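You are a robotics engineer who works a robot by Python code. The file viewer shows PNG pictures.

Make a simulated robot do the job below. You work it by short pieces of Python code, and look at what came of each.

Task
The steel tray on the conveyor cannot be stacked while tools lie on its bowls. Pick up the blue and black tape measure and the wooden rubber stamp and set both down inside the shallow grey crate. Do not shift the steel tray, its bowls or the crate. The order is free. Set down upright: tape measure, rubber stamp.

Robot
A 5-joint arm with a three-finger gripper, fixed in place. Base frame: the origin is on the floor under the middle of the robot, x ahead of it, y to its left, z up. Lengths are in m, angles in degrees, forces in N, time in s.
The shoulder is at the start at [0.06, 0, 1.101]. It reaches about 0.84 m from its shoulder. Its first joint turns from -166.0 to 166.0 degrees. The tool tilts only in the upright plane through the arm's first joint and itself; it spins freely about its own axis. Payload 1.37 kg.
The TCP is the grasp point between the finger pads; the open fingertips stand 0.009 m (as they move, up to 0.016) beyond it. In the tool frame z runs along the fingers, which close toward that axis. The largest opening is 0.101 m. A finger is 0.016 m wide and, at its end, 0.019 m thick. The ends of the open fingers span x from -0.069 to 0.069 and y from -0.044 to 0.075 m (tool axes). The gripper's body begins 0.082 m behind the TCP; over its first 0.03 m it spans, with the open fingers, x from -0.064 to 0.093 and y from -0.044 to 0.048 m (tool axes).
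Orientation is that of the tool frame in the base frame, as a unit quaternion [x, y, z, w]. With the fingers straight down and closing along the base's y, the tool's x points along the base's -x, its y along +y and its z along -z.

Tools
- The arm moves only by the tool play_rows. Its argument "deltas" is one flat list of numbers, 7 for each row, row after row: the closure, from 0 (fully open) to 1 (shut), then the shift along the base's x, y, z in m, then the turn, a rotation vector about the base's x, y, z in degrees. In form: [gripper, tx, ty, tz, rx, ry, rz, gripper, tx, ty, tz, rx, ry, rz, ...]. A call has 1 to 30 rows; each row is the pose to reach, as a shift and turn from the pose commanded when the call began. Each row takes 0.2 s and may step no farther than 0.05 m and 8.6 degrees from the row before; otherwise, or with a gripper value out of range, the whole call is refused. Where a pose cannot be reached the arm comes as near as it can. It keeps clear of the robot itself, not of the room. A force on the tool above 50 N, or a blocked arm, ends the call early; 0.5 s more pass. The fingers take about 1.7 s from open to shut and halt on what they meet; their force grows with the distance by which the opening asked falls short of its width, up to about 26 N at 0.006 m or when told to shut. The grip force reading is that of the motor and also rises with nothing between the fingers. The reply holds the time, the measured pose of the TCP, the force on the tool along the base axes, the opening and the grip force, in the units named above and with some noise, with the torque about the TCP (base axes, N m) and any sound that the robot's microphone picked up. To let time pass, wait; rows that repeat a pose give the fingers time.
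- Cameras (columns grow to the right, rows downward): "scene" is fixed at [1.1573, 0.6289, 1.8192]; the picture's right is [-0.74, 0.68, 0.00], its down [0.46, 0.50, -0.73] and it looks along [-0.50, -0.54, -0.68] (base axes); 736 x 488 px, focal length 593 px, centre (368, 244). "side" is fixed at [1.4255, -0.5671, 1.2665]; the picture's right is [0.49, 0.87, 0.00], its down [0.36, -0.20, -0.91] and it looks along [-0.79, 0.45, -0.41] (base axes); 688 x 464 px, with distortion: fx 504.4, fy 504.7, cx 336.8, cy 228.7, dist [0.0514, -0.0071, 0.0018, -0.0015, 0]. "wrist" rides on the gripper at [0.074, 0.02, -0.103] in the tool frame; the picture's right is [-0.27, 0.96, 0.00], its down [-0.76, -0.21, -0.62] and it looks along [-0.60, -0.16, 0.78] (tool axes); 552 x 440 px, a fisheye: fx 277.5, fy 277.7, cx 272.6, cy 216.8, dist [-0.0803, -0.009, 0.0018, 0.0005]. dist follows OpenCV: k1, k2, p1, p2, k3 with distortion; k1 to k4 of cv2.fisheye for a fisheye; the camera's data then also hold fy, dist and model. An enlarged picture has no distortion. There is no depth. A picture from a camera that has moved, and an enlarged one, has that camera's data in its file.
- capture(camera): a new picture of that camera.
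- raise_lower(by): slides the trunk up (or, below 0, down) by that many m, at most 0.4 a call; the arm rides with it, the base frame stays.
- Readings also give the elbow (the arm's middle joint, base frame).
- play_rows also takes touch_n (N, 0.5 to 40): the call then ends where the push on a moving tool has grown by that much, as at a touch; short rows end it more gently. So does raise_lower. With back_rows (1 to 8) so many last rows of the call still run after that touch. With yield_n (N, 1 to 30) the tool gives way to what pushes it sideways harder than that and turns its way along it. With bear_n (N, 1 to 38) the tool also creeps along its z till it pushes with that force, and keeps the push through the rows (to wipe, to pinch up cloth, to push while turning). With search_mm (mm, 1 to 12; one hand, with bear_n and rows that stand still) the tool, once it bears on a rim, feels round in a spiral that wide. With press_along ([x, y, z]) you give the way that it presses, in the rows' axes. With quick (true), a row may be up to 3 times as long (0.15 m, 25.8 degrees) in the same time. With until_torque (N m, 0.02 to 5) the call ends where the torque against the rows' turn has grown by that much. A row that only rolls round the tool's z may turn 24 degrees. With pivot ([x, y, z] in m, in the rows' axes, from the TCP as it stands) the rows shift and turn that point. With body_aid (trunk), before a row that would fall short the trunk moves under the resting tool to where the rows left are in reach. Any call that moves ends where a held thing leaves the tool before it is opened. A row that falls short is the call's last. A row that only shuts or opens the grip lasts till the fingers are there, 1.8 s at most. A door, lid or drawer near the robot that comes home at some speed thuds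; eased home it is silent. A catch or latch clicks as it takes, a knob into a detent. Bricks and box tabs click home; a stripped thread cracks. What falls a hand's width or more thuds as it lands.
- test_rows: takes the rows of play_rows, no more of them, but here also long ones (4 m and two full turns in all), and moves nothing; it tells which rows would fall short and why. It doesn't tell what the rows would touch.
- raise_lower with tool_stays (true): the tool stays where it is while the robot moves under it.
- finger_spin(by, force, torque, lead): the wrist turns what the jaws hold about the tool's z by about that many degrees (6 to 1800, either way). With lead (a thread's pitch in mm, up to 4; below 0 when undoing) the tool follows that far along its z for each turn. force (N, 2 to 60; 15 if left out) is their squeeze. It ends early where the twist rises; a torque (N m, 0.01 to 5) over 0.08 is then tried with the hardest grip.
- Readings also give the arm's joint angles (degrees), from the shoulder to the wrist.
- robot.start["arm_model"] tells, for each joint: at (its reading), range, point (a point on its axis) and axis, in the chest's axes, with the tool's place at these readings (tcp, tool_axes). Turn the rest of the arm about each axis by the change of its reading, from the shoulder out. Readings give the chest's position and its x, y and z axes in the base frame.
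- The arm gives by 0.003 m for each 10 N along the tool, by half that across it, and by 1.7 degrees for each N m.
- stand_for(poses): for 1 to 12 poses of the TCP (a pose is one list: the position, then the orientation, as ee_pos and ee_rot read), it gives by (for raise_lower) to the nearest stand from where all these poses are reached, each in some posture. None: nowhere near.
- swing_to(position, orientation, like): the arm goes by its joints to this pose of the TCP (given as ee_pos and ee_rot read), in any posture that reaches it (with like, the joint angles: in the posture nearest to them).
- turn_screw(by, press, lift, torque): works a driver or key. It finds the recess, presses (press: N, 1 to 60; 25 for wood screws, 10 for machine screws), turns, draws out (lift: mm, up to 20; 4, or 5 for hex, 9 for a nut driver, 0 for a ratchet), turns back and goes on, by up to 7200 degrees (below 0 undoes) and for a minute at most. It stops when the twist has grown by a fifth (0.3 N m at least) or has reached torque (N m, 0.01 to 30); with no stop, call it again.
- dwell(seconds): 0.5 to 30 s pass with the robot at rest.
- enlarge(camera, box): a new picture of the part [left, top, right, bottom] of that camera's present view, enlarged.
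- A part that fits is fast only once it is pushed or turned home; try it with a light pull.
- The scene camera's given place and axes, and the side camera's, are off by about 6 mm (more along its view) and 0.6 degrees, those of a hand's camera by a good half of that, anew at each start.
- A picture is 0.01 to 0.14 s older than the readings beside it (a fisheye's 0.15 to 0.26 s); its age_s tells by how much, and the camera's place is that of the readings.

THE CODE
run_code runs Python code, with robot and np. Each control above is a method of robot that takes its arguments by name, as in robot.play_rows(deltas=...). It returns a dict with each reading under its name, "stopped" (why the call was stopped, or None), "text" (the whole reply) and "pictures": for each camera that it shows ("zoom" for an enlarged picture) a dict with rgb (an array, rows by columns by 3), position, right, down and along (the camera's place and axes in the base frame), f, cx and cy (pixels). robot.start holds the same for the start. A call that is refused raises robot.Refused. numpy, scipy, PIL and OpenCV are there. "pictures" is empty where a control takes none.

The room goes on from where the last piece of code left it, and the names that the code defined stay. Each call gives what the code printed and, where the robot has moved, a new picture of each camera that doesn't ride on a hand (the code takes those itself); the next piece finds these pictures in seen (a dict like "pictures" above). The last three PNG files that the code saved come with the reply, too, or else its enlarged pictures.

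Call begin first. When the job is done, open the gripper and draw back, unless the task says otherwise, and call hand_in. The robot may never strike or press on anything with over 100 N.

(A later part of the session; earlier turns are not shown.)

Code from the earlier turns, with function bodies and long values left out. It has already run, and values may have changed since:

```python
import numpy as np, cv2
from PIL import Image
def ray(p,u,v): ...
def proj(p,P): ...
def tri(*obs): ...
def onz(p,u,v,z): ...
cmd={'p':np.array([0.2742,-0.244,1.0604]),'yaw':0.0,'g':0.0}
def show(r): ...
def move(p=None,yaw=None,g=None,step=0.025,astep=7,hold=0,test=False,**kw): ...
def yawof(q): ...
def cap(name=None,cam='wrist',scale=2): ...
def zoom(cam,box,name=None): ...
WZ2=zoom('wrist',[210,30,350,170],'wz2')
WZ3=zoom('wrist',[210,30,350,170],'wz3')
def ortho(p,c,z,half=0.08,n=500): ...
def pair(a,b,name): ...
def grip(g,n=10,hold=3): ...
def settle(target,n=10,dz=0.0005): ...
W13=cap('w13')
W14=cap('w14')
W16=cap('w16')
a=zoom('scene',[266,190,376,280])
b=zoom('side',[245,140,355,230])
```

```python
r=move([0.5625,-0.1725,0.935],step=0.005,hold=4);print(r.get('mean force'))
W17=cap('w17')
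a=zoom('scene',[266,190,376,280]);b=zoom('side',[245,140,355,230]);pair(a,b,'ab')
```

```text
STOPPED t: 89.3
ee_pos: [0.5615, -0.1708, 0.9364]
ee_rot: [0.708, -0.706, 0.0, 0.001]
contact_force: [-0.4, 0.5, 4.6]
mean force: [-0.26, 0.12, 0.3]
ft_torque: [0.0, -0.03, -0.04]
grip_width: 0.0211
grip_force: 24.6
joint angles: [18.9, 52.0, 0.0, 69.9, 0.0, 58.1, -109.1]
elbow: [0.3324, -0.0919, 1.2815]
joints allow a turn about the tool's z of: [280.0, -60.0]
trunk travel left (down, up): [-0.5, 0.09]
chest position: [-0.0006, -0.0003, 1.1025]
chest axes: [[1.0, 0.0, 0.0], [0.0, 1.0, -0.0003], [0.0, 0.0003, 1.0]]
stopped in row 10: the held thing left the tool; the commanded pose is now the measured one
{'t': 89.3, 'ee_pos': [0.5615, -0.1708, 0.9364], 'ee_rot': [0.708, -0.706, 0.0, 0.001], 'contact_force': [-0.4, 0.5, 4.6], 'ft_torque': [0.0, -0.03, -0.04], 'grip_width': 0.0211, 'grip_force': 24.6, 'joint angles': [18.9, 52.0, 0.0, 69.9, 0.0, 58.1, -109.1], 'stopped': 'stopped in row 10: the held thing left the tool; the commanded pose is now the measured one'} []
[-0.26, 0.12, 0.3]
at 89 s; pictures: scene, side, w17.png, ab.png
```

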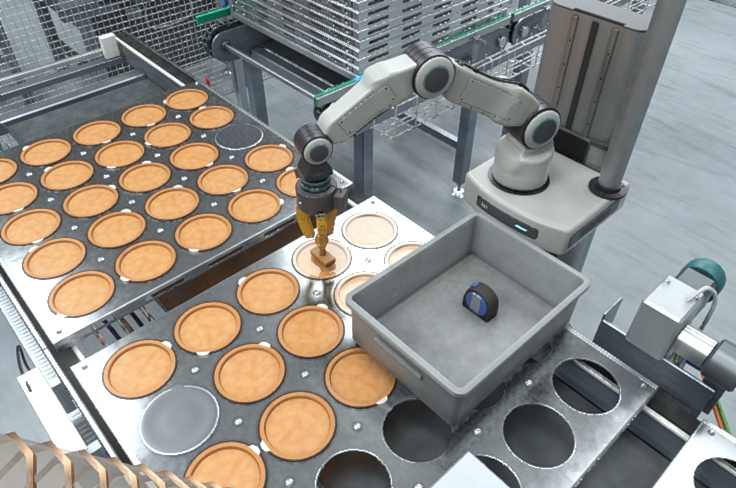

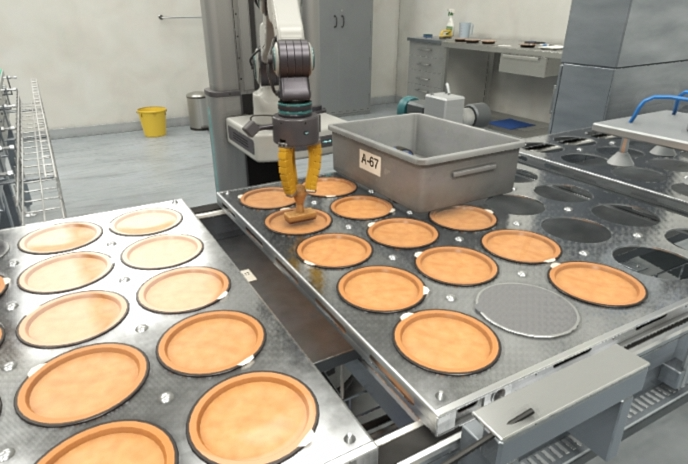

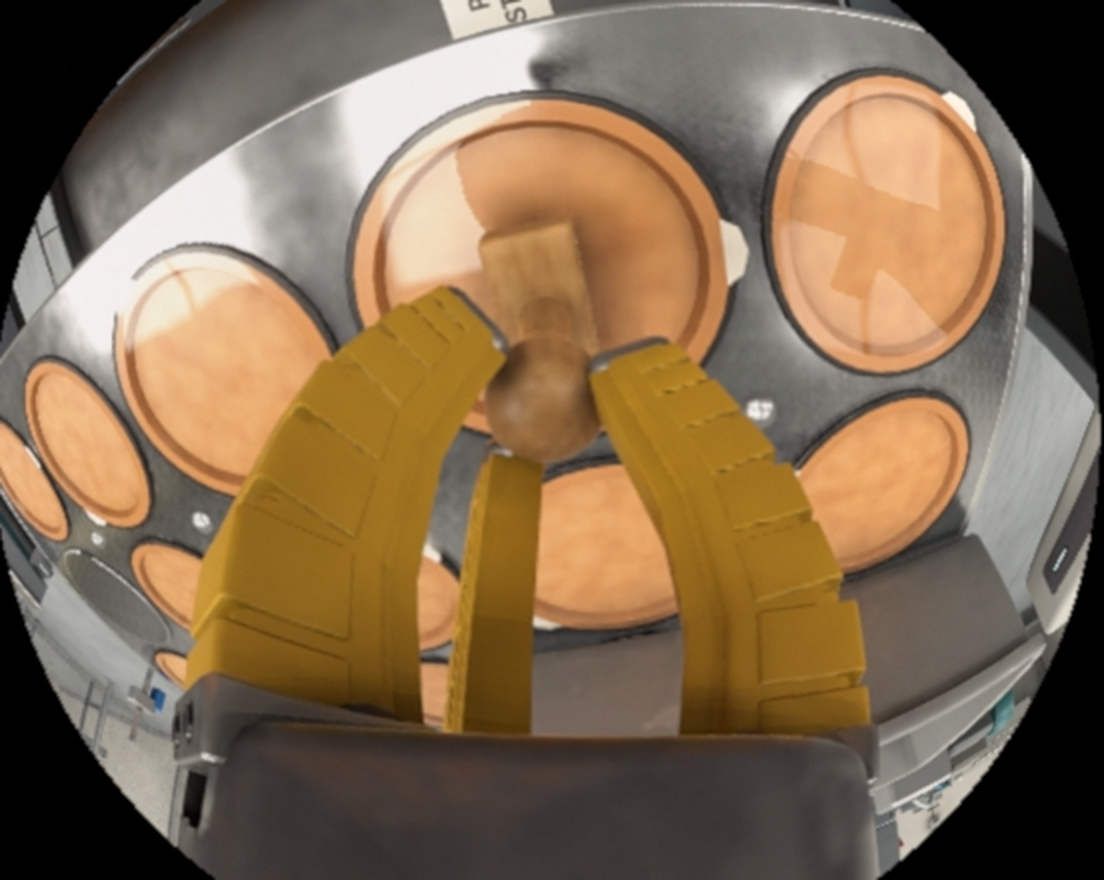

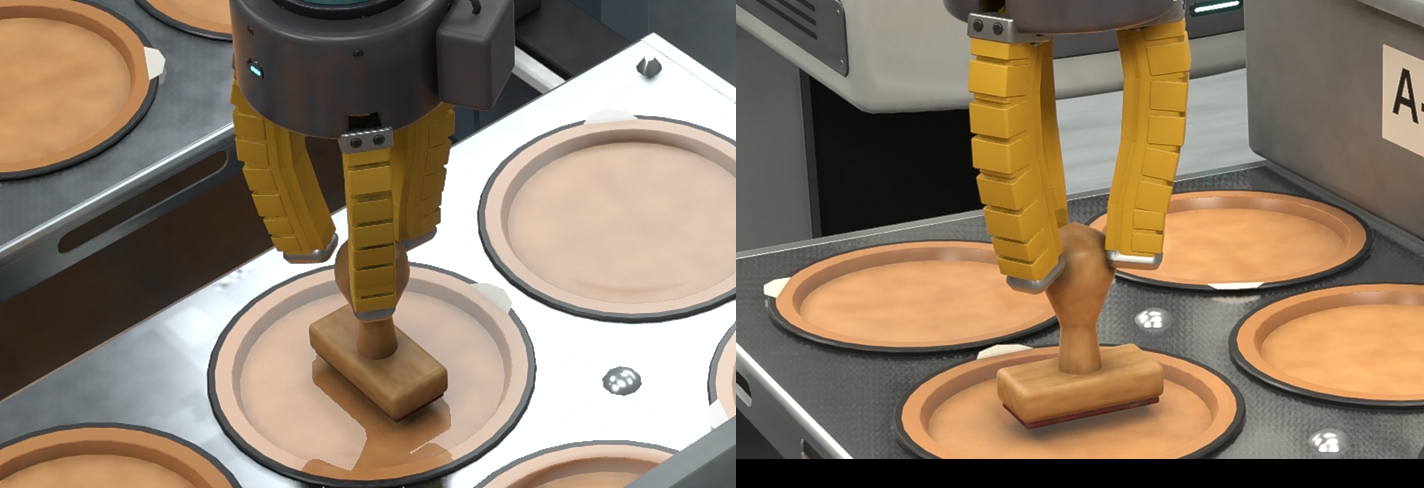

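```python
r=grip(0.76,1,2)
r=grip(0.66,2,2)
r=grip(0.45,1,3)
W18=cap('w18')
a=zoom('scene',[266,190,376,280]);b=zoom('side',[245,140,355,230]);pair(a,b,'ab')
print(cmd)
```

```text
{'t': 91.0, 'ee_pos': [0.5618, -0.171, 0.9368], 'ee_rot': [0.708, -0.706, 0.0, 0.002], 'contact_force': [-0.7, 0.2, 1.1], 'ft_torque': [0.04, 0.01, -0.03], 'grip_width': 0.0243, 'grip_force': 8.9, 'joint angles': [18.9, 52.0, 0.0, 69.8, 0.0, 58.3, -109.0], 'stopped': None} []
mean [0.1, 0.06, 0.76]
{'t': 92.4, 'ee_pos': [0.5613, -0.1714, 0.9369], 'ee_rot': [0.708, -0.706, 0.0, 0.002], 'contact_force': [-0.1, 0.8, 0.7], 'ft_torque': [-0.01, 0.02, -0.03], 'grip_width': 0.0336, 'grip_force': 3.7, 'joint angles': [18.9, 52.1, 0.0, 69.8, 0.0, 58.3, -109.0], 'stopped': None} []
mean [0.11, 0.04, 0.54]
{'t': 93.8, 'ee_pos': [0.5616, -0.1712, 0.9366], 'ee_rot': [0.708, -0.706, 0.0, 0.002], 'contact_force': [-0.9, -0.8, -0.7], 'ft_torque': [0.02, 0.0, 0.0], 'grip_width': 0.0546, 'grip_force': 2.2, 'joint angles': [18.9, 52.2, 0.0, 69.7, 0.0, 58.3, -109.0], 'stopped': None} []
mean [0.24, -0.05, -0.03]
{'p': array([ 0.5615, -0.1708,  0.9364]), 'yaw': 90, 'g': 0.45}
at 94 s; pictures: scene, side, w18.png, ab.png
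```

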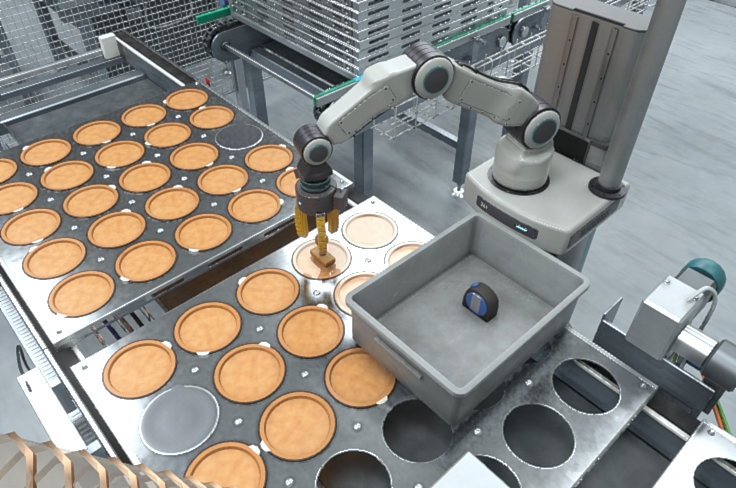

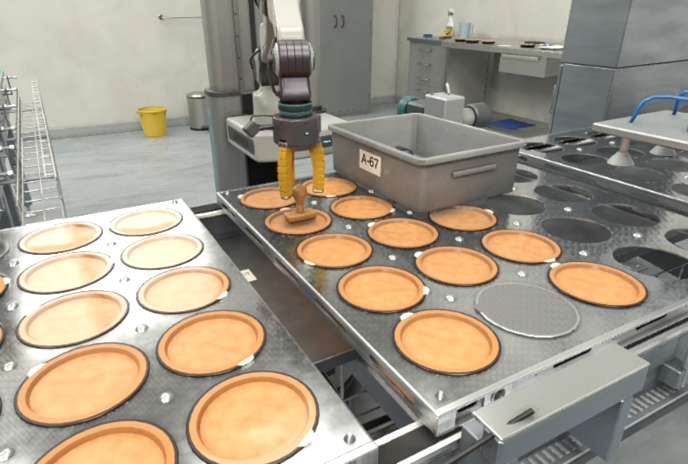

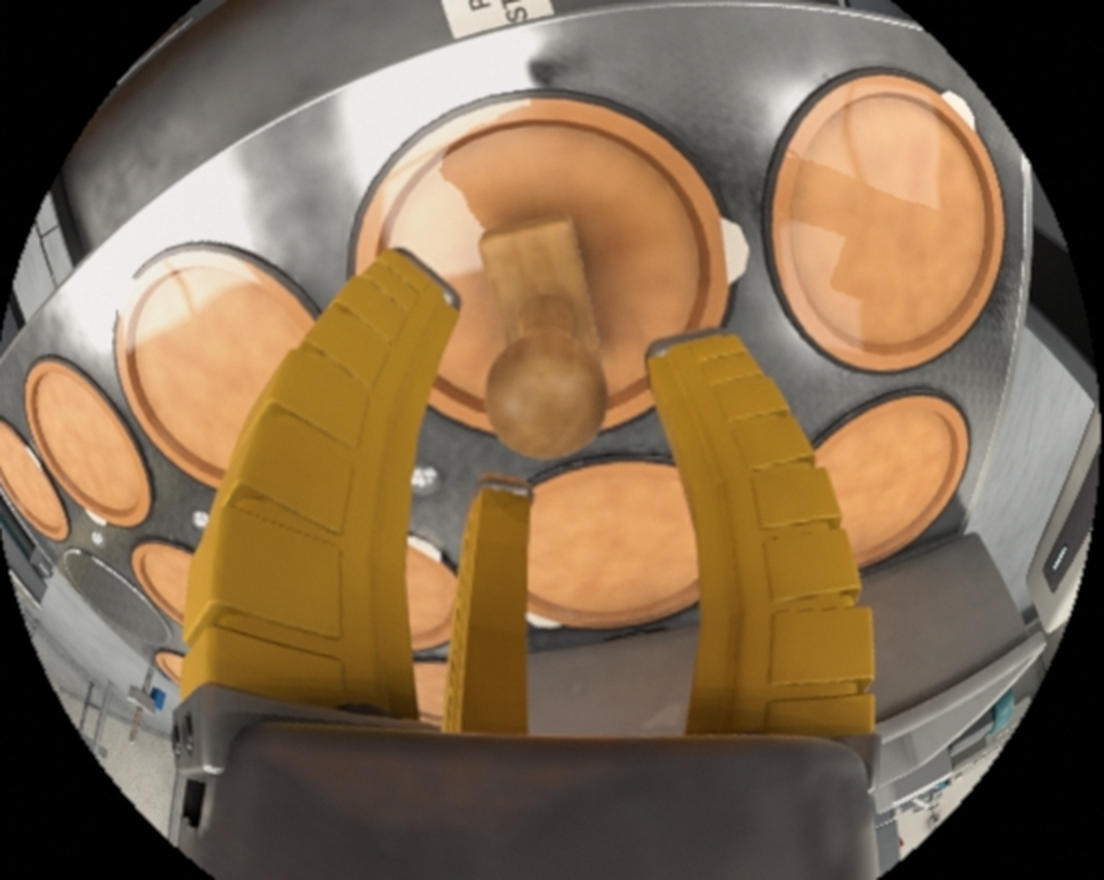

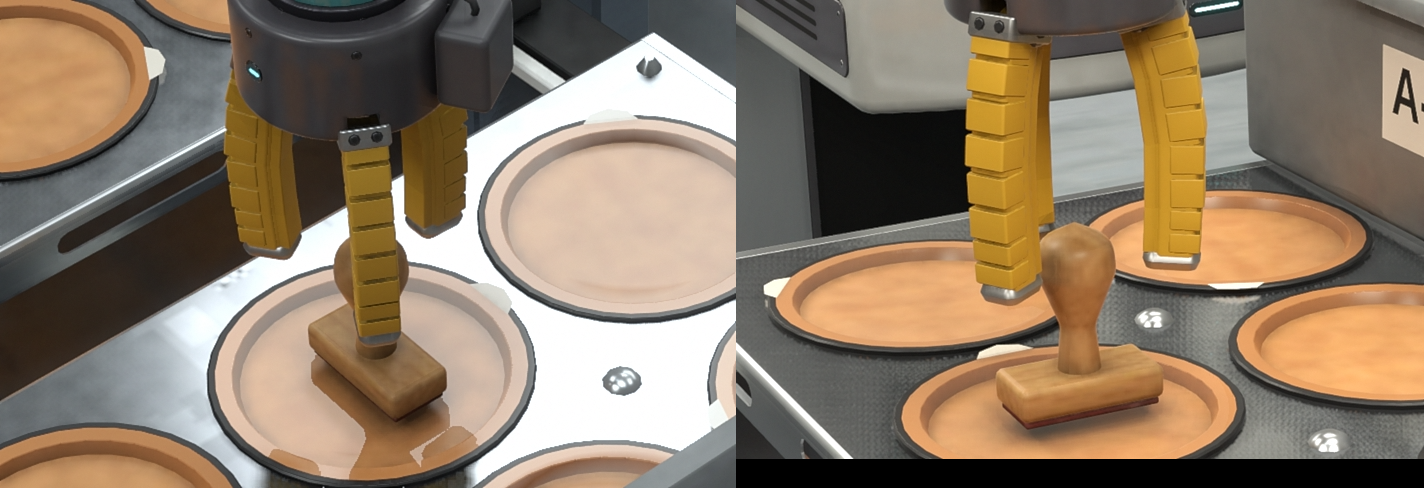

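```python
print(onz(W18,546/2,393/2,0.925), 'held ref',onz(W16,538/2,460/2,0.925)-np.array([0.5608,-0.1713,0.9094]))
r=move([0.5595,-0.1703,0.908],step=0.004,hold=3,touch_n=3)
r=grip(0.64,1,3)
W19=cap('w19')
a=zoom('scene',[266,190,376,280]);b=zoom('side',[245,140,355,230]);pair(a,b,'ab')
```

```text
[ 0.5624 -0.1692  0.925 ] held ref [0.0011 0.0001 0.0156]
{'t': 96.2, 'ee_pos': [0.5604, -0.1701, 0.9061], 'ee_rot': [0.708, -0.706, 0.0, 0.002], 'contact_force': [0.5, -0.4, -0.6], 'ft_torque': [0.01, -0.02, -0.02], 'grip_width': 0.0546, 'grip_force': 2.5, 'joint angles': [18.9, 54.5, 0.0, 71.7, 0.0, 54.0, -109.1], 'stopped': None} []
{'t': 97.6, 'ee_pos': [0.5606, -0.17, 0.9058], 'ee_rot': [0.708, -0.706, 0.0, 0.002], 'contact_force': [0.3, 0.3, 0.0], 'ft_torque': [-0.02, 0.03, -0.01], 'grip_width': 0.0352, 'grip_force': 3.7, 'joint angles': [18.9, 54.6, 0.0, 71.5, 0.0, 54.0, -109.0], 'stopped': None} []
mean [-0.12, 0.22, -0.13]
at 98 s; pictures: scene, side, w19.png, ab.png
```

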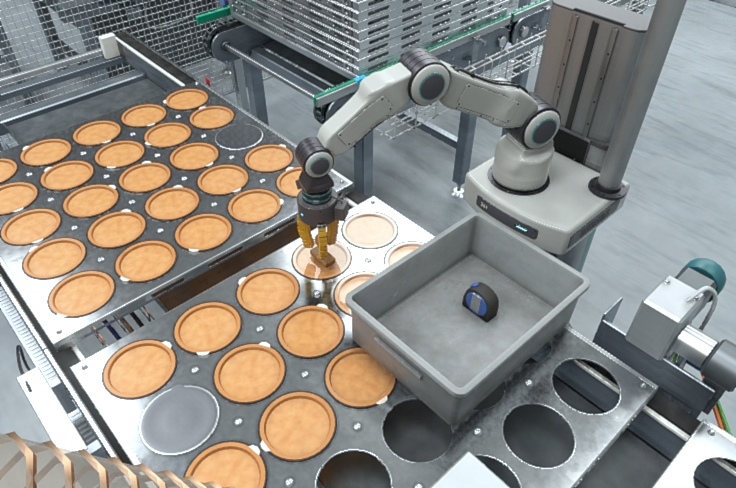

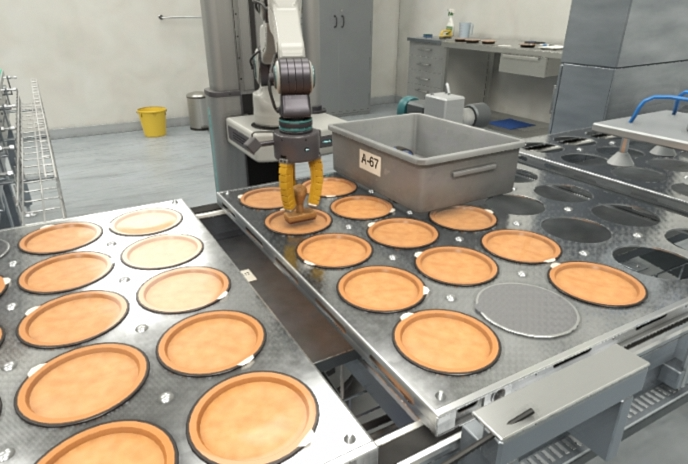

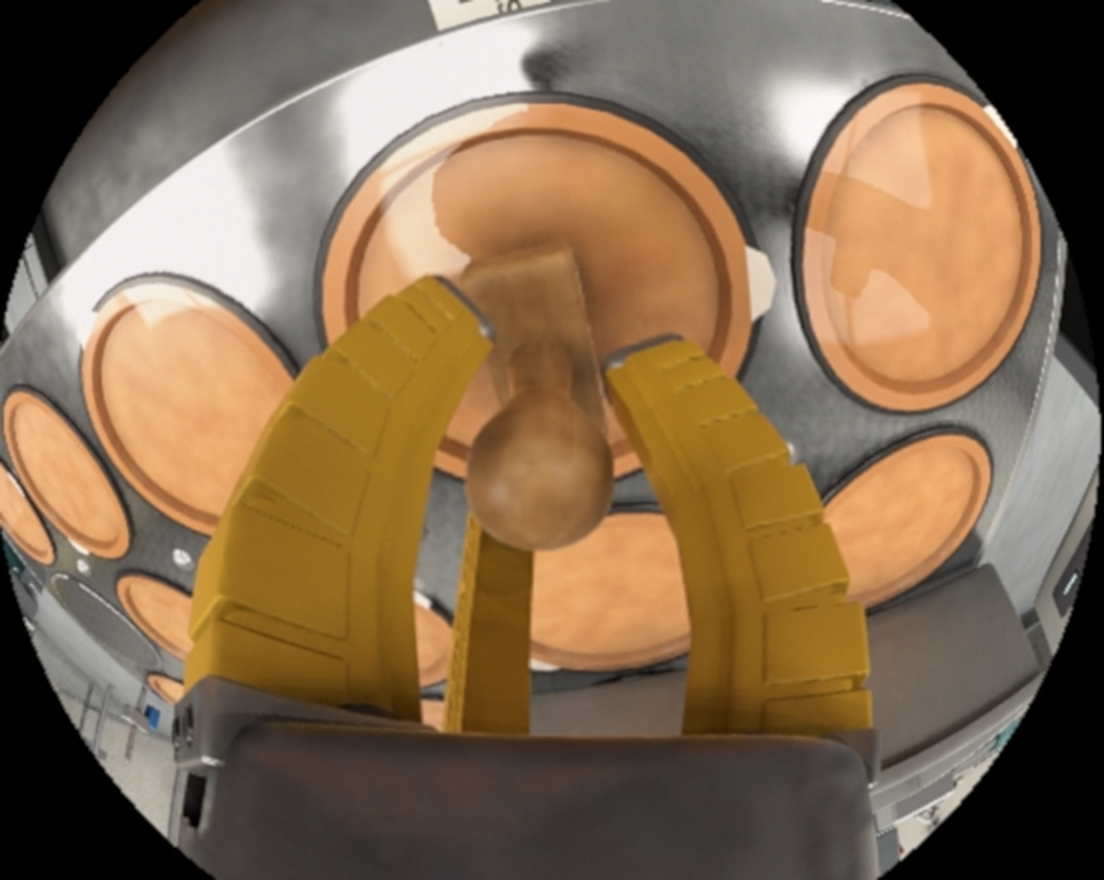

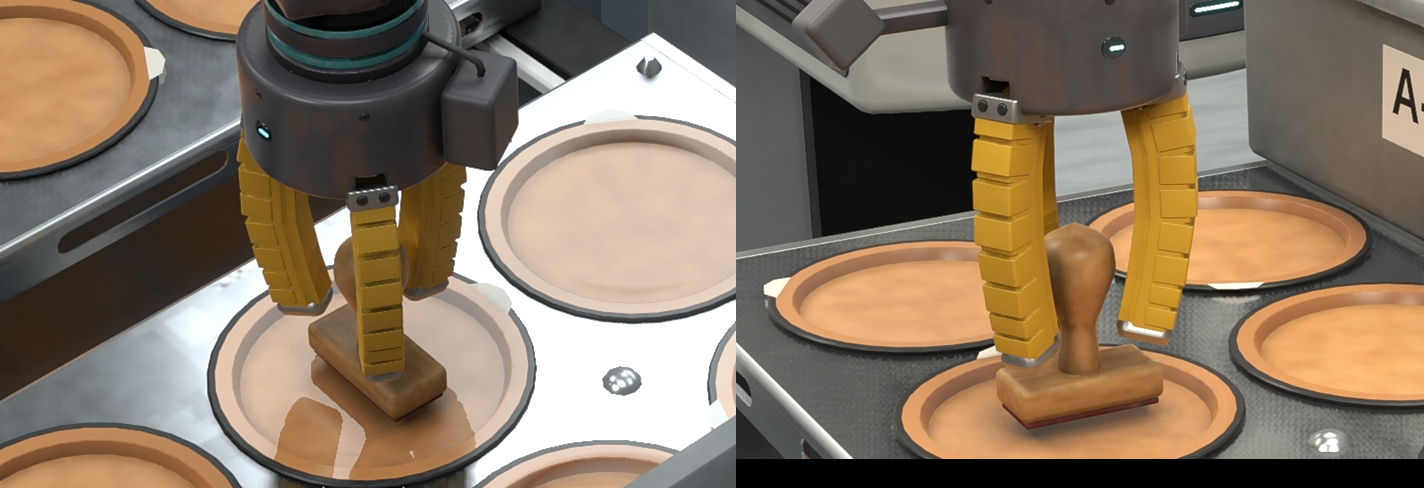

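```python
r=grip(0.76,2,1)
r=grip(0.83,1,2)
r=grip(1.0,1,3)
b0=zoom('side',[245,140,355,230])
r=move(cmd['p']+[0,0,0.007],step=0.002,hold=3);print(r.get('mean force'))
b1=zoom('side',[245,140,355,230]);Wa=cap(None)
r=robot.dwell(seconds=4);show(r);print(r.get('mean force'))
b2=zoom('side',[245,140,355,230]);Wb=cap(None)
Image.fromarray(np.hstack([x['rgb'][:,170:520] for x in (b0,b1,b2)])).resize((1575,688),Image.LANCZOS).save('seq.png')
pair(Wa,Wb,'wab')
```

```text
{'t': 99.0, 'ee_pos': [0.5608, -0.1701, 0.9061], 'ee_rot': [0.708, -0.706, -0.001, 0.001], 'contact_force': [-0.3, -0.4, -0.1], 'ft_torque': [0.01, 0.02, -0.02], 'grip_width': 0.0236, 'grip_force': 3.9, 'joint angles': [18.9, 54.7, 0.0, 71.4, 0.0, 54.2, -109.0], 'stopped': None} []
mean [0.07, 0.05, 0.03]
{'t': 100.4, 'ee_pos': [0.5604, -0.1701, 0.9064], 'ee_rot': [0.708, -0.706, -0.002, 0.002], 'contact_force': [0.0, -0.2, -0.5], 'ft_torque': [0.01, -0.01, 0.03], 'grip_width': 0.0186, 'grip_force': 15.8, 'joint angles': [18.9, 54.6, 0.0, 71.5, 0.0, 54.2, -109.0], 'stopped': None} []
mean [-0.25, 0.18, -0.17]
{'t': 101.4, 'ee_pos': [0.5607, -0.1699, 0.906], 'ee_rot': [0.708, -0.706, -0.002, 0.002], 'contact_force': [-0.7, -1.2, 0.5], 'ft_torque': [-0.02, 0.01, -0.01], 'grip_width': 0.0186, 'grip_force': 24.6, 'joint angles': [18.9, 54.7, 0.0, 71.4, 0.0, 54.2, -109.0], 'stopped': None} []
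mean [-0.13, 0.09, -0.29]
{'t': 102.9, 'ee_pos': [0.5585, -0.1715, 0.9135], 'ee_rot': [0.708, -0.706, -0.002, 0.002], 'contact_force': [0.1, 0.1, -0.5], 'ft_torque': [0.01, -0.03, -0.01], 'grip_width': 0.0186, 'grip_force': 24.9, 'joint angles': [19.0, 53.8, 0.0, 71.6, 0.0, 54.9, -109.1], 'stopped': None} []
[0.45, -0.18, -0.48]
{'t': 106.9, 'ee_pos': [0.5585, -0.1715, 0.9134], 'ee_rot': [0.708, -0.706, -0.002, 0.002], 'contact_force': [-1.1, -0.4, -0.5], 'ft_torque': [-0.03, -0.04, 0.02], 'grip_width': 0.0186, 'grip_force': 24.1, 'joint angles': [19.0, 53.8, 0.0, 71.6, 0.0, 54.9, -109.1], 'stopped': None} []
[-0.14, 0.04, -0.45]
at 107 s; pictures: scene, side, seq.png, wab.png
```

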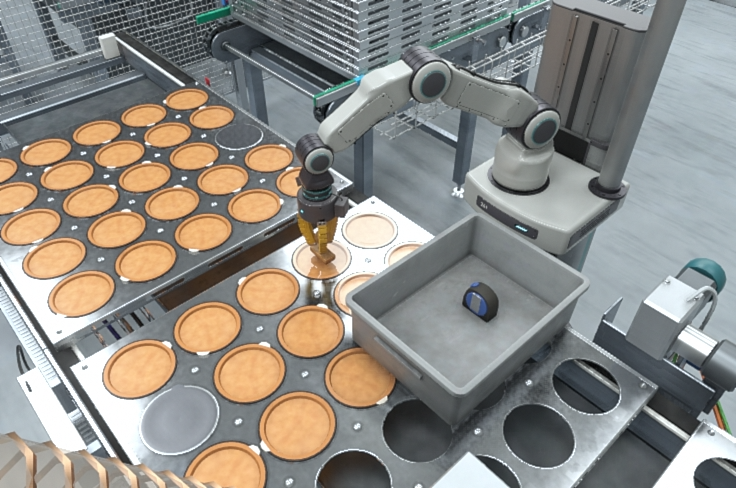

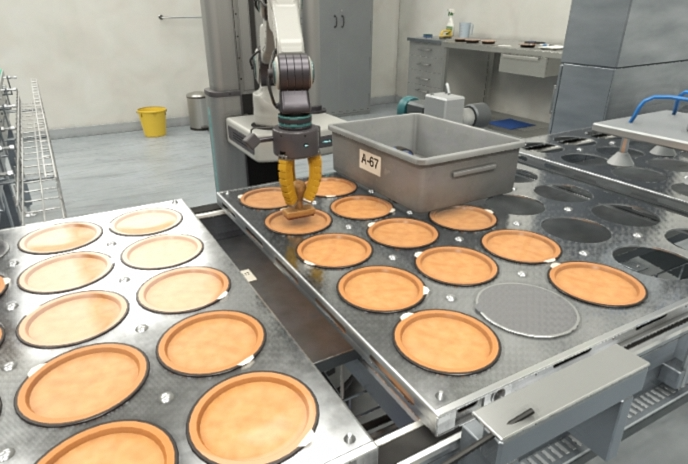

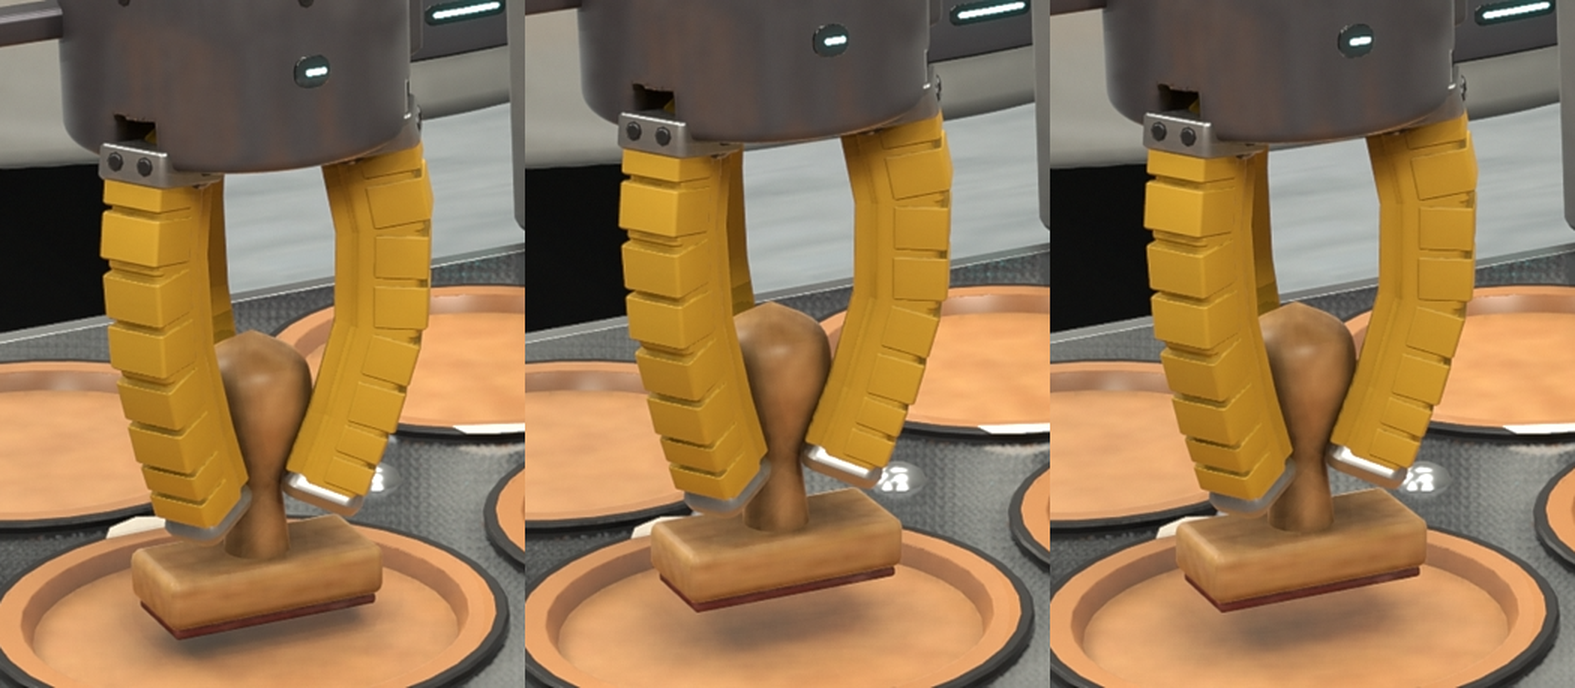

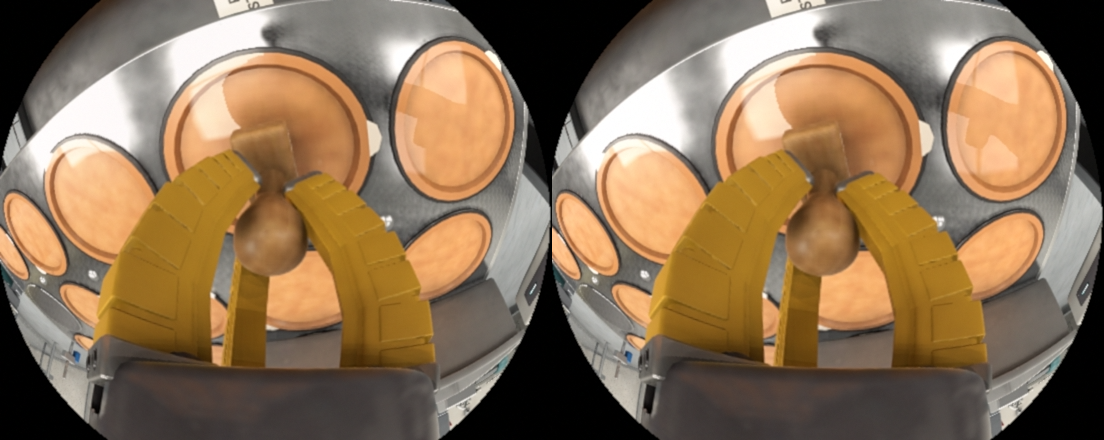

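```python
r=move(cmd['p']+[0,0,0.022],step=0.003,hold=3);print(r.get('mean force'))
b1=zoom('side',[245,130,355,220]);Wa=cap(None)
if not r['stopped']:
    r=robot.dwell(seconds=3);show(r);print(r.get('mean force'))
b2=zoom('side',[245,130,355,220]);Wb=cap(None)
Image.fromarray(np.hstack([x['rgb'][:,170:520] for x in (b1,b2)])).resize((1050,688),Image.LANCZOS).save('seq.png')
pair(Wa,Wb,'wab')
```

```text
{'t': 109.2, 'ee_pos': [0.5588, -0.1697, 0.9357], 'ee_rot': [0.708, -0.706, -0.002, 0.002], 'contact_force': [0.2, 1.1, -0.5], 'ft_torque': [0.03, 0.02, 0.04], 'grip_width': 0.0186, 'grip_force': 24.3, 'joint angles': [18.9, 51.7, 0.0, 70.9, 0.0, 57.7, -109.0], 'stopped': None} []
[0.0, 0.32, -0.2]
{'t': 112.2, 'ee_pos': [0.5589, -0.1697, 0.9356], 'ee_rot': [0.708, -0.706, -0.002, 0.002], 'contact_force': [-0.2, -0.3, -1.1], 'ft_torque': [0.03, 0.01, 0.0], 'grip_width': 0.0186, 'grip_force': 24.9, 'joint angles': [18.9, 51.7, 0.0, 70.9, 0.0, 57.6, -109.0], 'stopped': None} []
[-0.12, -0.14, -0.45]
at 112 s; pictures: scene, side, seq.png, wab.png
```

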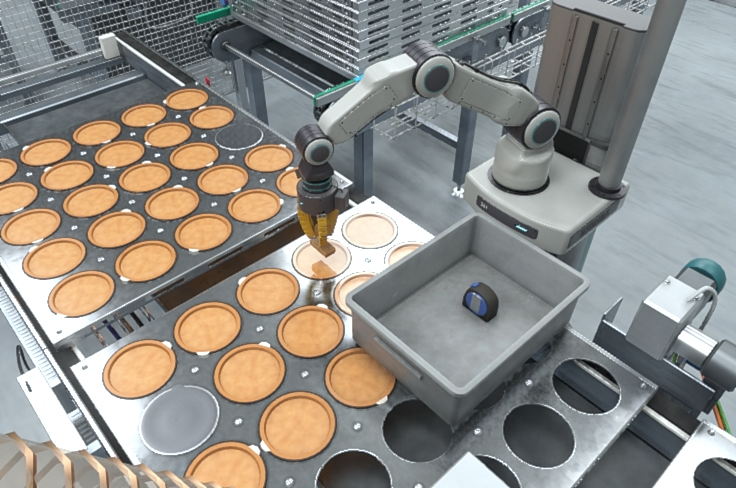

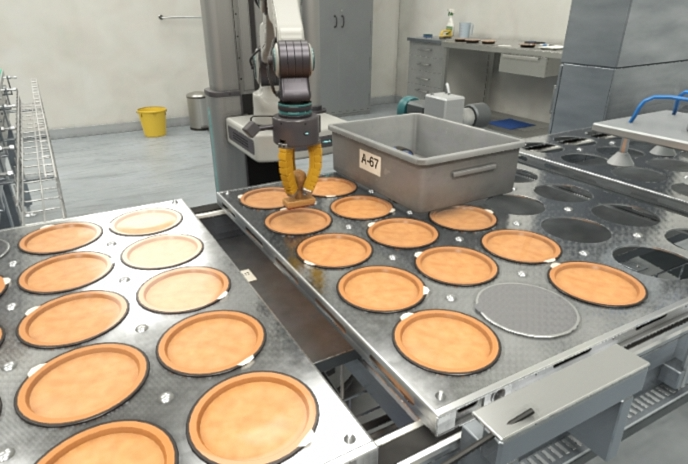

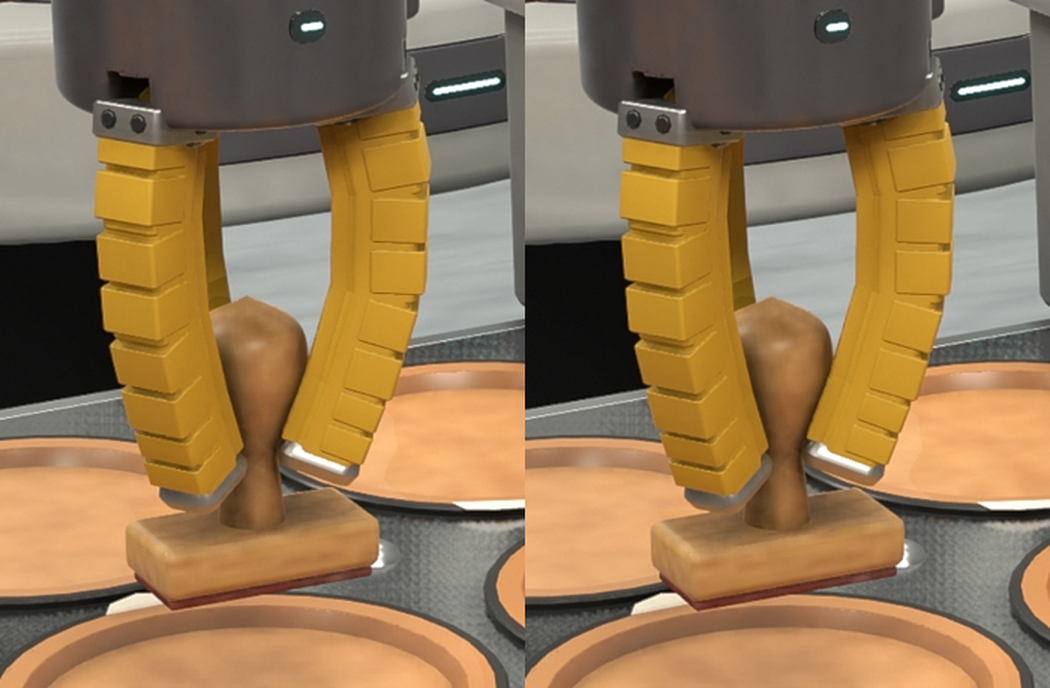

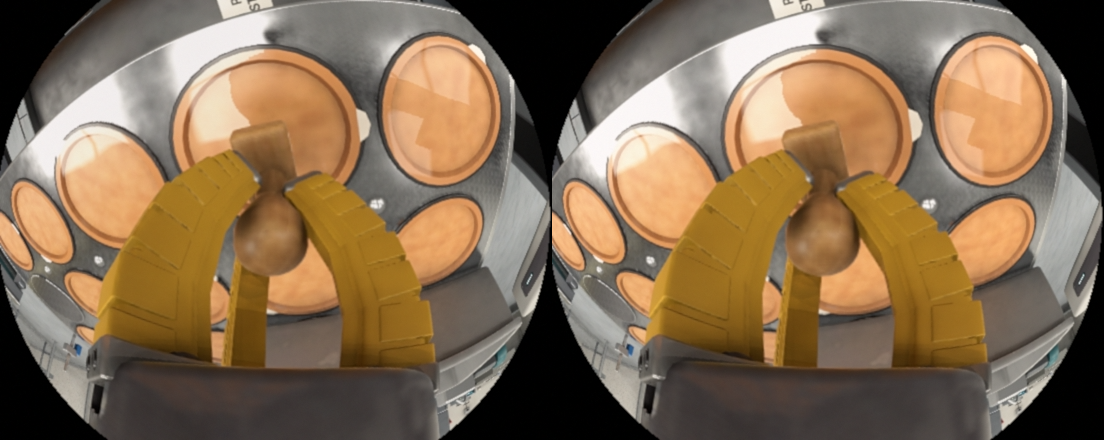

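```python
r=move([0.55,-0.17,1.06],step=0.01,hold=1)
if not r['stopped']:
    r=move([0.545,0.185,1.06],step=0.015,hold=3)
if not r['stopped']:
    r=move([0.545,0.185,0.94],step=0.01,hold=3);print(r.get('mean force'))
W20=cap('w20')
a=zoom('scene',[370,250,510,380],'a')
```

```text
{'t': 115.2, 'ee_pos': [0.5497, -0.1707, 1.0586], 'ee_rot': [0.708, -0.706, -0.002, 0.002], 'contact_force': [0.0, 0.6, -0.8], 'ft_torque': [0.01, 0.0, 0.02], 'grip_width': 0.0181, 'grip_force': 24.4, 'joint angles': [19.3, 42.8, 0.0, 61.4, 0.0, 76.0, -109.4], 'stopped': None} []
{'t': 121.0, 'ee_pos': [0.5451, 0.1847, 1.0574], 'ee_rot': [0.708, -0.706, 0.0, 0.002], 'contact_force': [-0.1, 0.3, -0.5], 'ft_torque': [0.04, -0.01, -0.02], 'grip_width': 0.0181, 'grip_force': 23.8, 'joint angles': [-20.7, 42.8, 0.0, 61.6, 0.0, 75.8, -69.4], 'stopped': None} []
{'t': 124.3, 'ee_pos': [0.5452, 0.183, 0.9375], 'ee_rot': [0.708, -0.706, 0.0, 0.002], 'contact_force': [-0.2, 0.1, -1.0], 'ft_torque': [0.0, -0.01, -0.01], 'grip_width': 0.0181, 'grip_force': 24.3, 'joint angles': [-20.7, 49.7, 0.0, 74.5, 0.0, 56.0, -69.5], 'stopped': None} []
[0.14, -0.43, -0.74]
at 124 s; pictures: scene, side, w20.png, a.png
```

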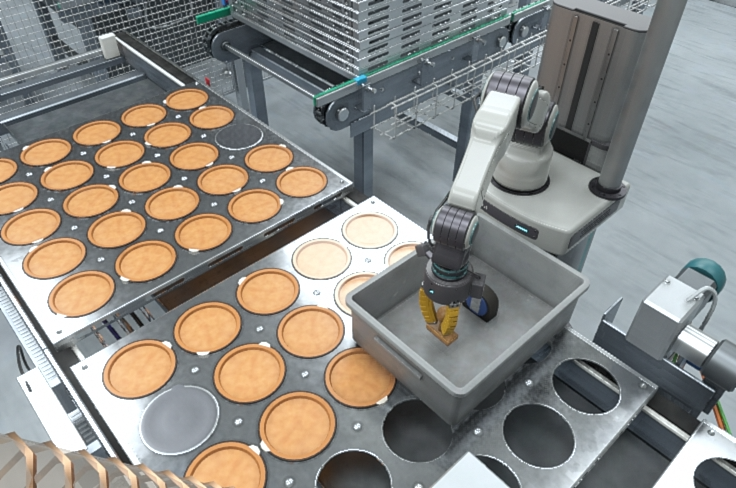

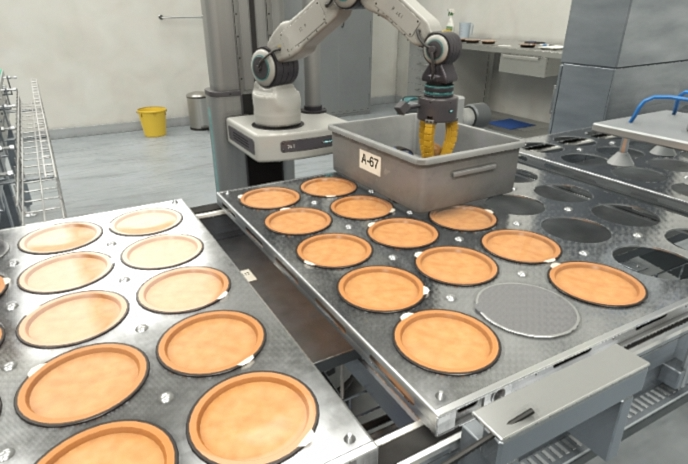

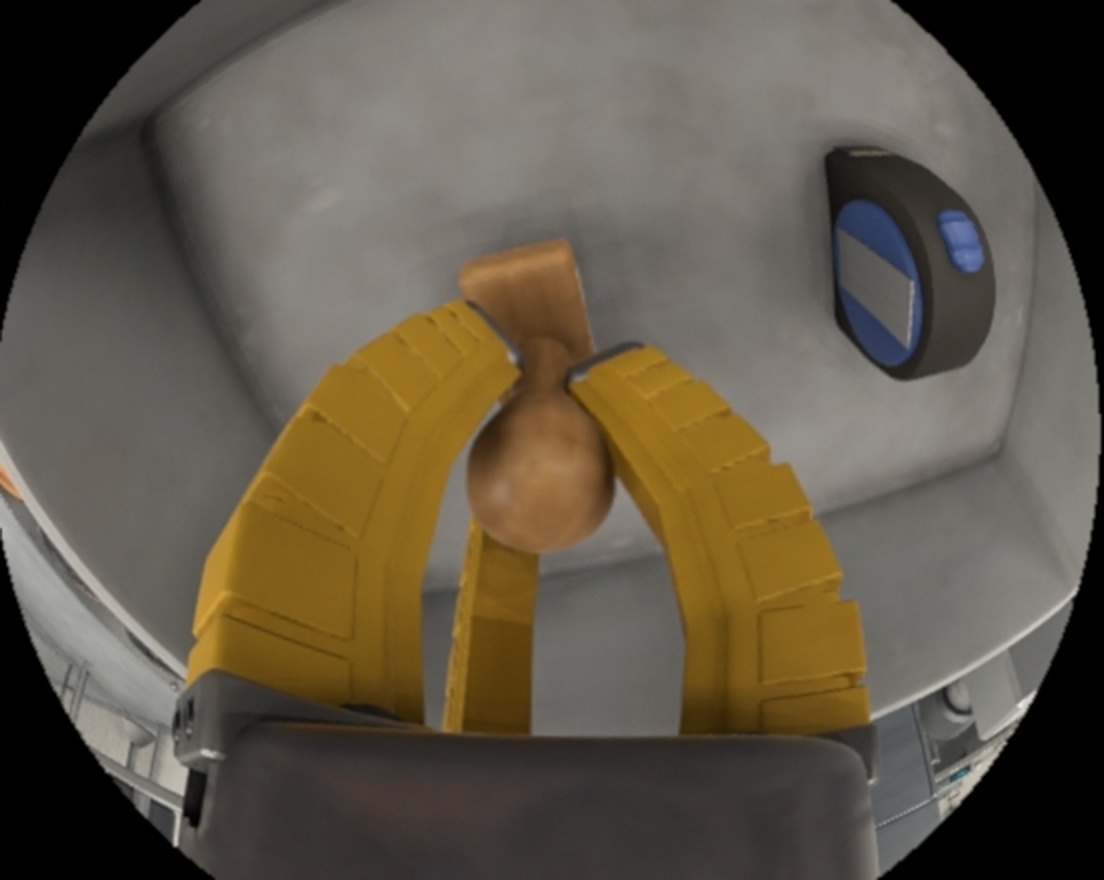

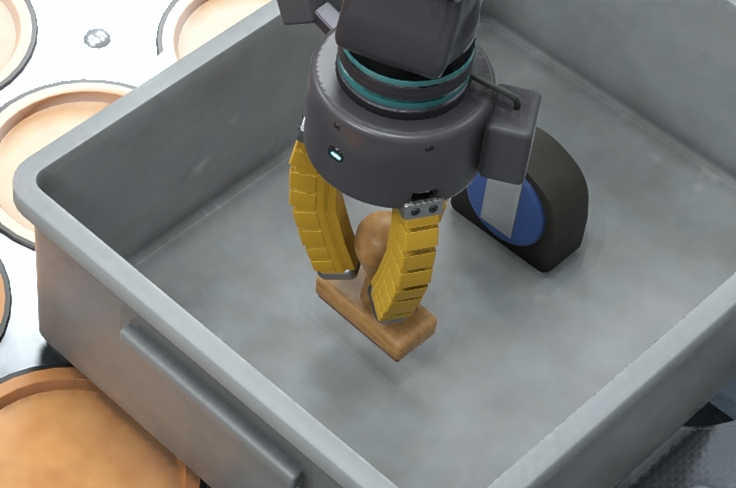

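```python
r=move([0.545,0.185,0.905],step=0.0012,touch_n=2.5)
r=robot.dwell(seconds=0.8);show(r);print(r.get('mean force'))
if r['mean force'][2]<0.2: r=settle(0.3,n=6)
W21=cap('w21')
a=zoom('scene',[370,250,510,380],'a')
```

```text
STOPPED t: 129.8
ee_pos: [0.544, 0.1849, 0.9122]
ee_rot: [0.708, -0.706, 0.0, 0.003]
contact_force: [-0.4, -0.5, 0.3]
ft_torque: [-0.01, 0.02, 0.02]
grip_width: 0.0172
grip_force: 22.5
joint angles: [-20.8, 52.1, 0.0, 75.5, 0.0, 52.6, -69.4]
elbow: [0.3302, 0.1008, 1.2807]
joints allow a turn about the tool's z of: [240.0, -100.0]
trunk travel left (down, up): [-0.5, 0.09]
chest position: [0.0007, 0.0011, 1.101]
chest axes: [[1.0, 0.0, -0.0003], [0.0, 1.0, -0.0012], [0.0003, 0.0012, 1.0]]
stopped in row 25: the force on the tool changed by as much as was asked; the commanded pose now lies on the row's line, as far along as the tool got
{'t': 129.8, 'ee_pos': [0.544, 0.1849, 0.9122], 'ee_rot': [0.708, -0.706, 0.0, 0.003], 'contact_force': [-0.4, -0.5, 0.3], 'ft_torque': [-0.01, 0.02, 0.02], 'grip_width': 0.0172, 'grip_force': 22.5, 'joint angles': [-20.8, 52.1, 0.0, 75.5, 0.0, 52.6, -69.4], 'stopped': "stopped in row 25: the force on the tool changed by as much as was asked; the commanded pose now lies on the row's line, as far along as the tool got"} []
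{'t': 130.6, 'ee_pos': [0.5441, 0.1849, 0.9123], 'ee_rot': [0.708, -0.706, -0.001, 0.002], 'contact_force': [-0.4, -0.3, -0.1], 'ft_torque': [-0.05, -0.02, 0.01], 'grip_width': 0.0172, 'grip_force': 22.1, 'joint angles': [-20.8, 52.1, 0.0, 75.5, 0.0, 52.6, -69.4], 'stopped': None} []
[0.25, -0.06, -0.07]
[0.5444, 0.1844, 0.9119] [-0.03, -0.18, -0.09] None
[0.5441, 0.1847, 0.9117] [0.27, -0.18, 1.35] None
at 133 s; pictures: scene, side, w21.png, a.png
```

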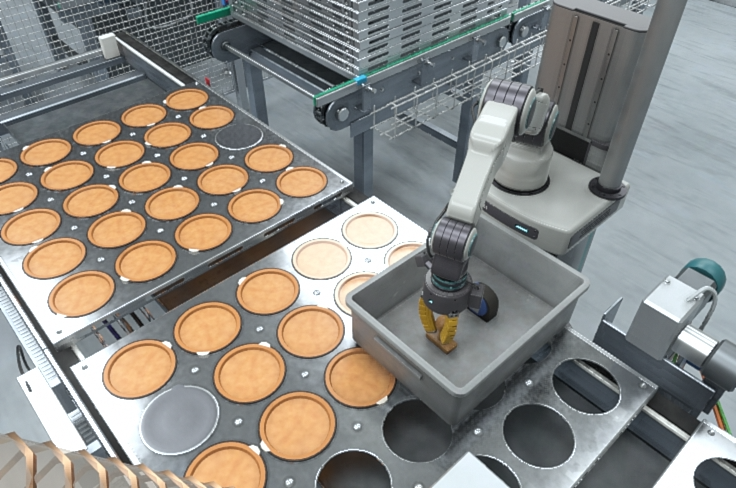

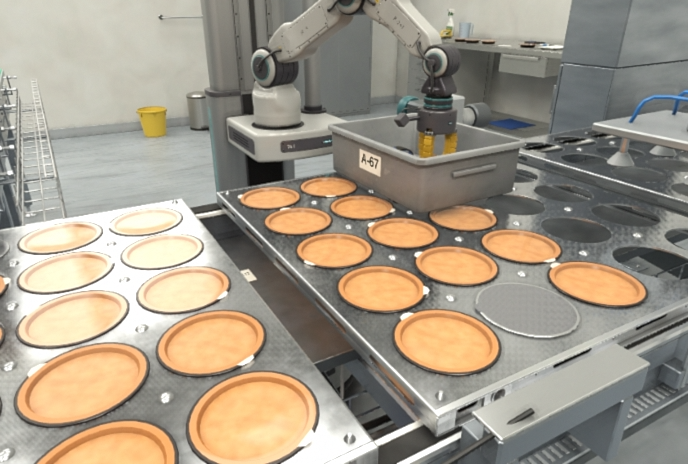

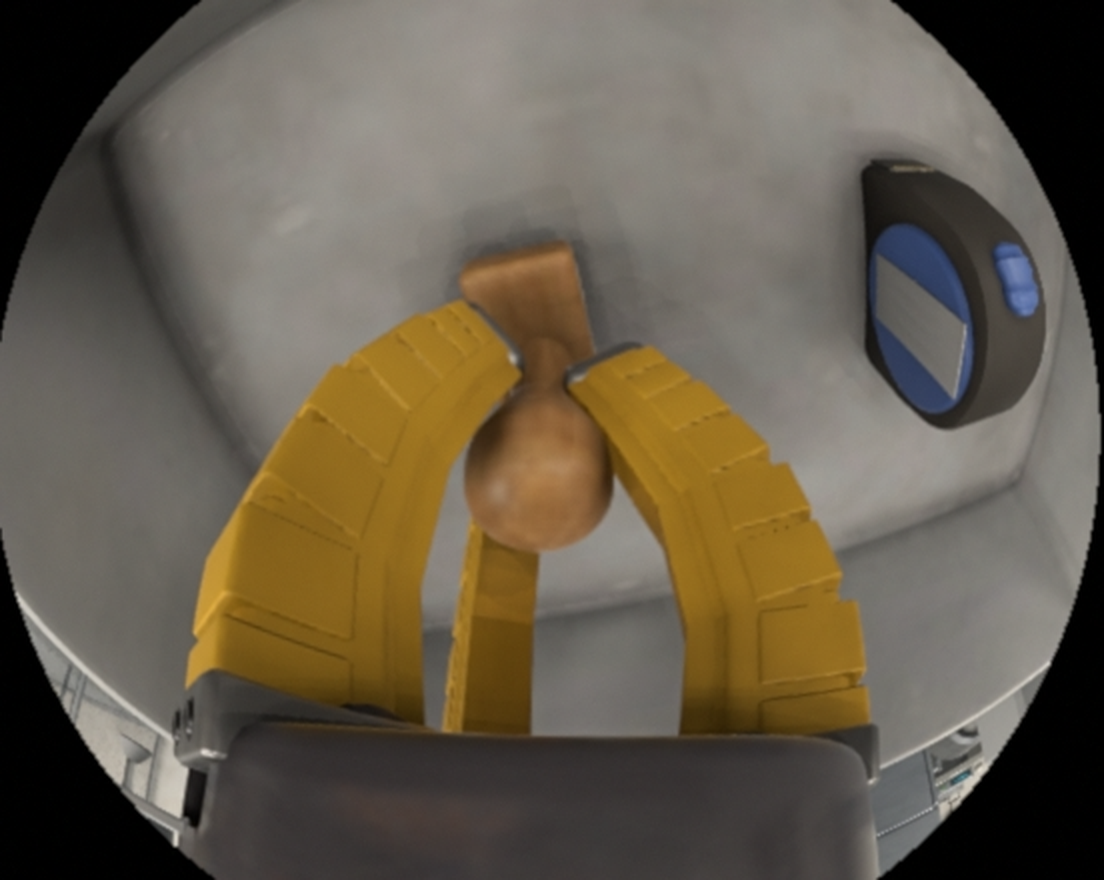

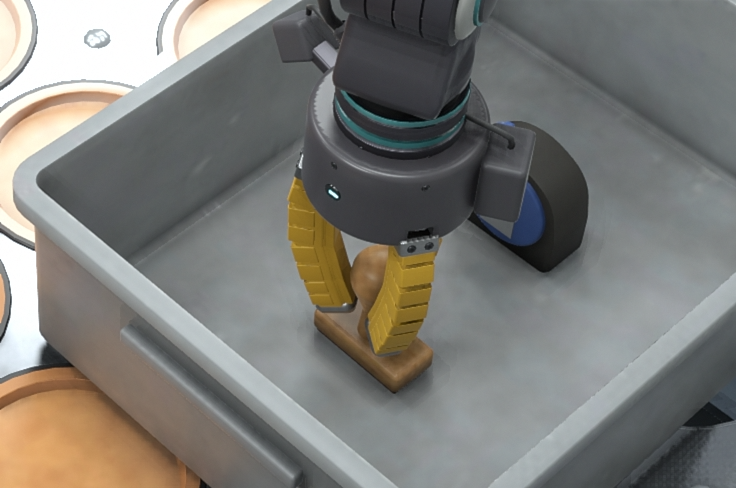

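```python
r=grip(0.81,1,2)
r=grip(0.72,2,2)
r=grip(0.3,2,2)
W22=cap('w22')
a=zoom('scene',[370,250,510,380],'a')
```

```text
{'t': 133.9, 'ee_pos': [0.543, 0.1847, 0.9111], 'ee_rot': [0.708, -0.706, -0.001, 0.004], 'contact_force': [-0.7, 0.2, 0.1], 'ft_torque': [0.02, 0.01, 0.01], 'grip_width': 0.0192, 'grip_force': 4.2, 'joint angles': [-20.8, 52.4, 0.0, 75.3, 0.0, 52.6, -69.4], 'stopped': None} []
mean [0.01, 0.0, 0.57]
{'t': 135.3, 'ee_pos': [0.5431, 0.1843, 0.9113], 'ee_rot': [0.708, -0.706, -0.001, 0.004], 'contact_force': [-0.2, 0.0, -0.1], 'ft_torque': [-0.03, 0.0, -0.01], 'grip_width': 0.0278, 'grip_force': 3.0, 'joint angles': [-20.7, 52.4, 0.0, 75.3, 0.0, 52.6, -69.4], 'stopped': None} []
mean [-0.05, -0.29, 0.14]
{'t': 136.9, 'ee_pos': [0.5426, 0.1846, 0.911], 'ee_rot': [0.708, -0.706, 0.0, 0.002], 'contact_force': [0.0, -1.1, 0.1], 'ft_torque': [0.01, 0.01, -0.01], 'grip_width': 0.0698, 'grip_force': 1.9, 'joint angles': [-20.8, 52.2, 0.0, 75.8, 0.0, 52.1, -69.4], 'stopped': None} []
mean [-0.11, 0.12, 0.02]
at 137 s; pictures: scene, side, w22.png, a.png
```

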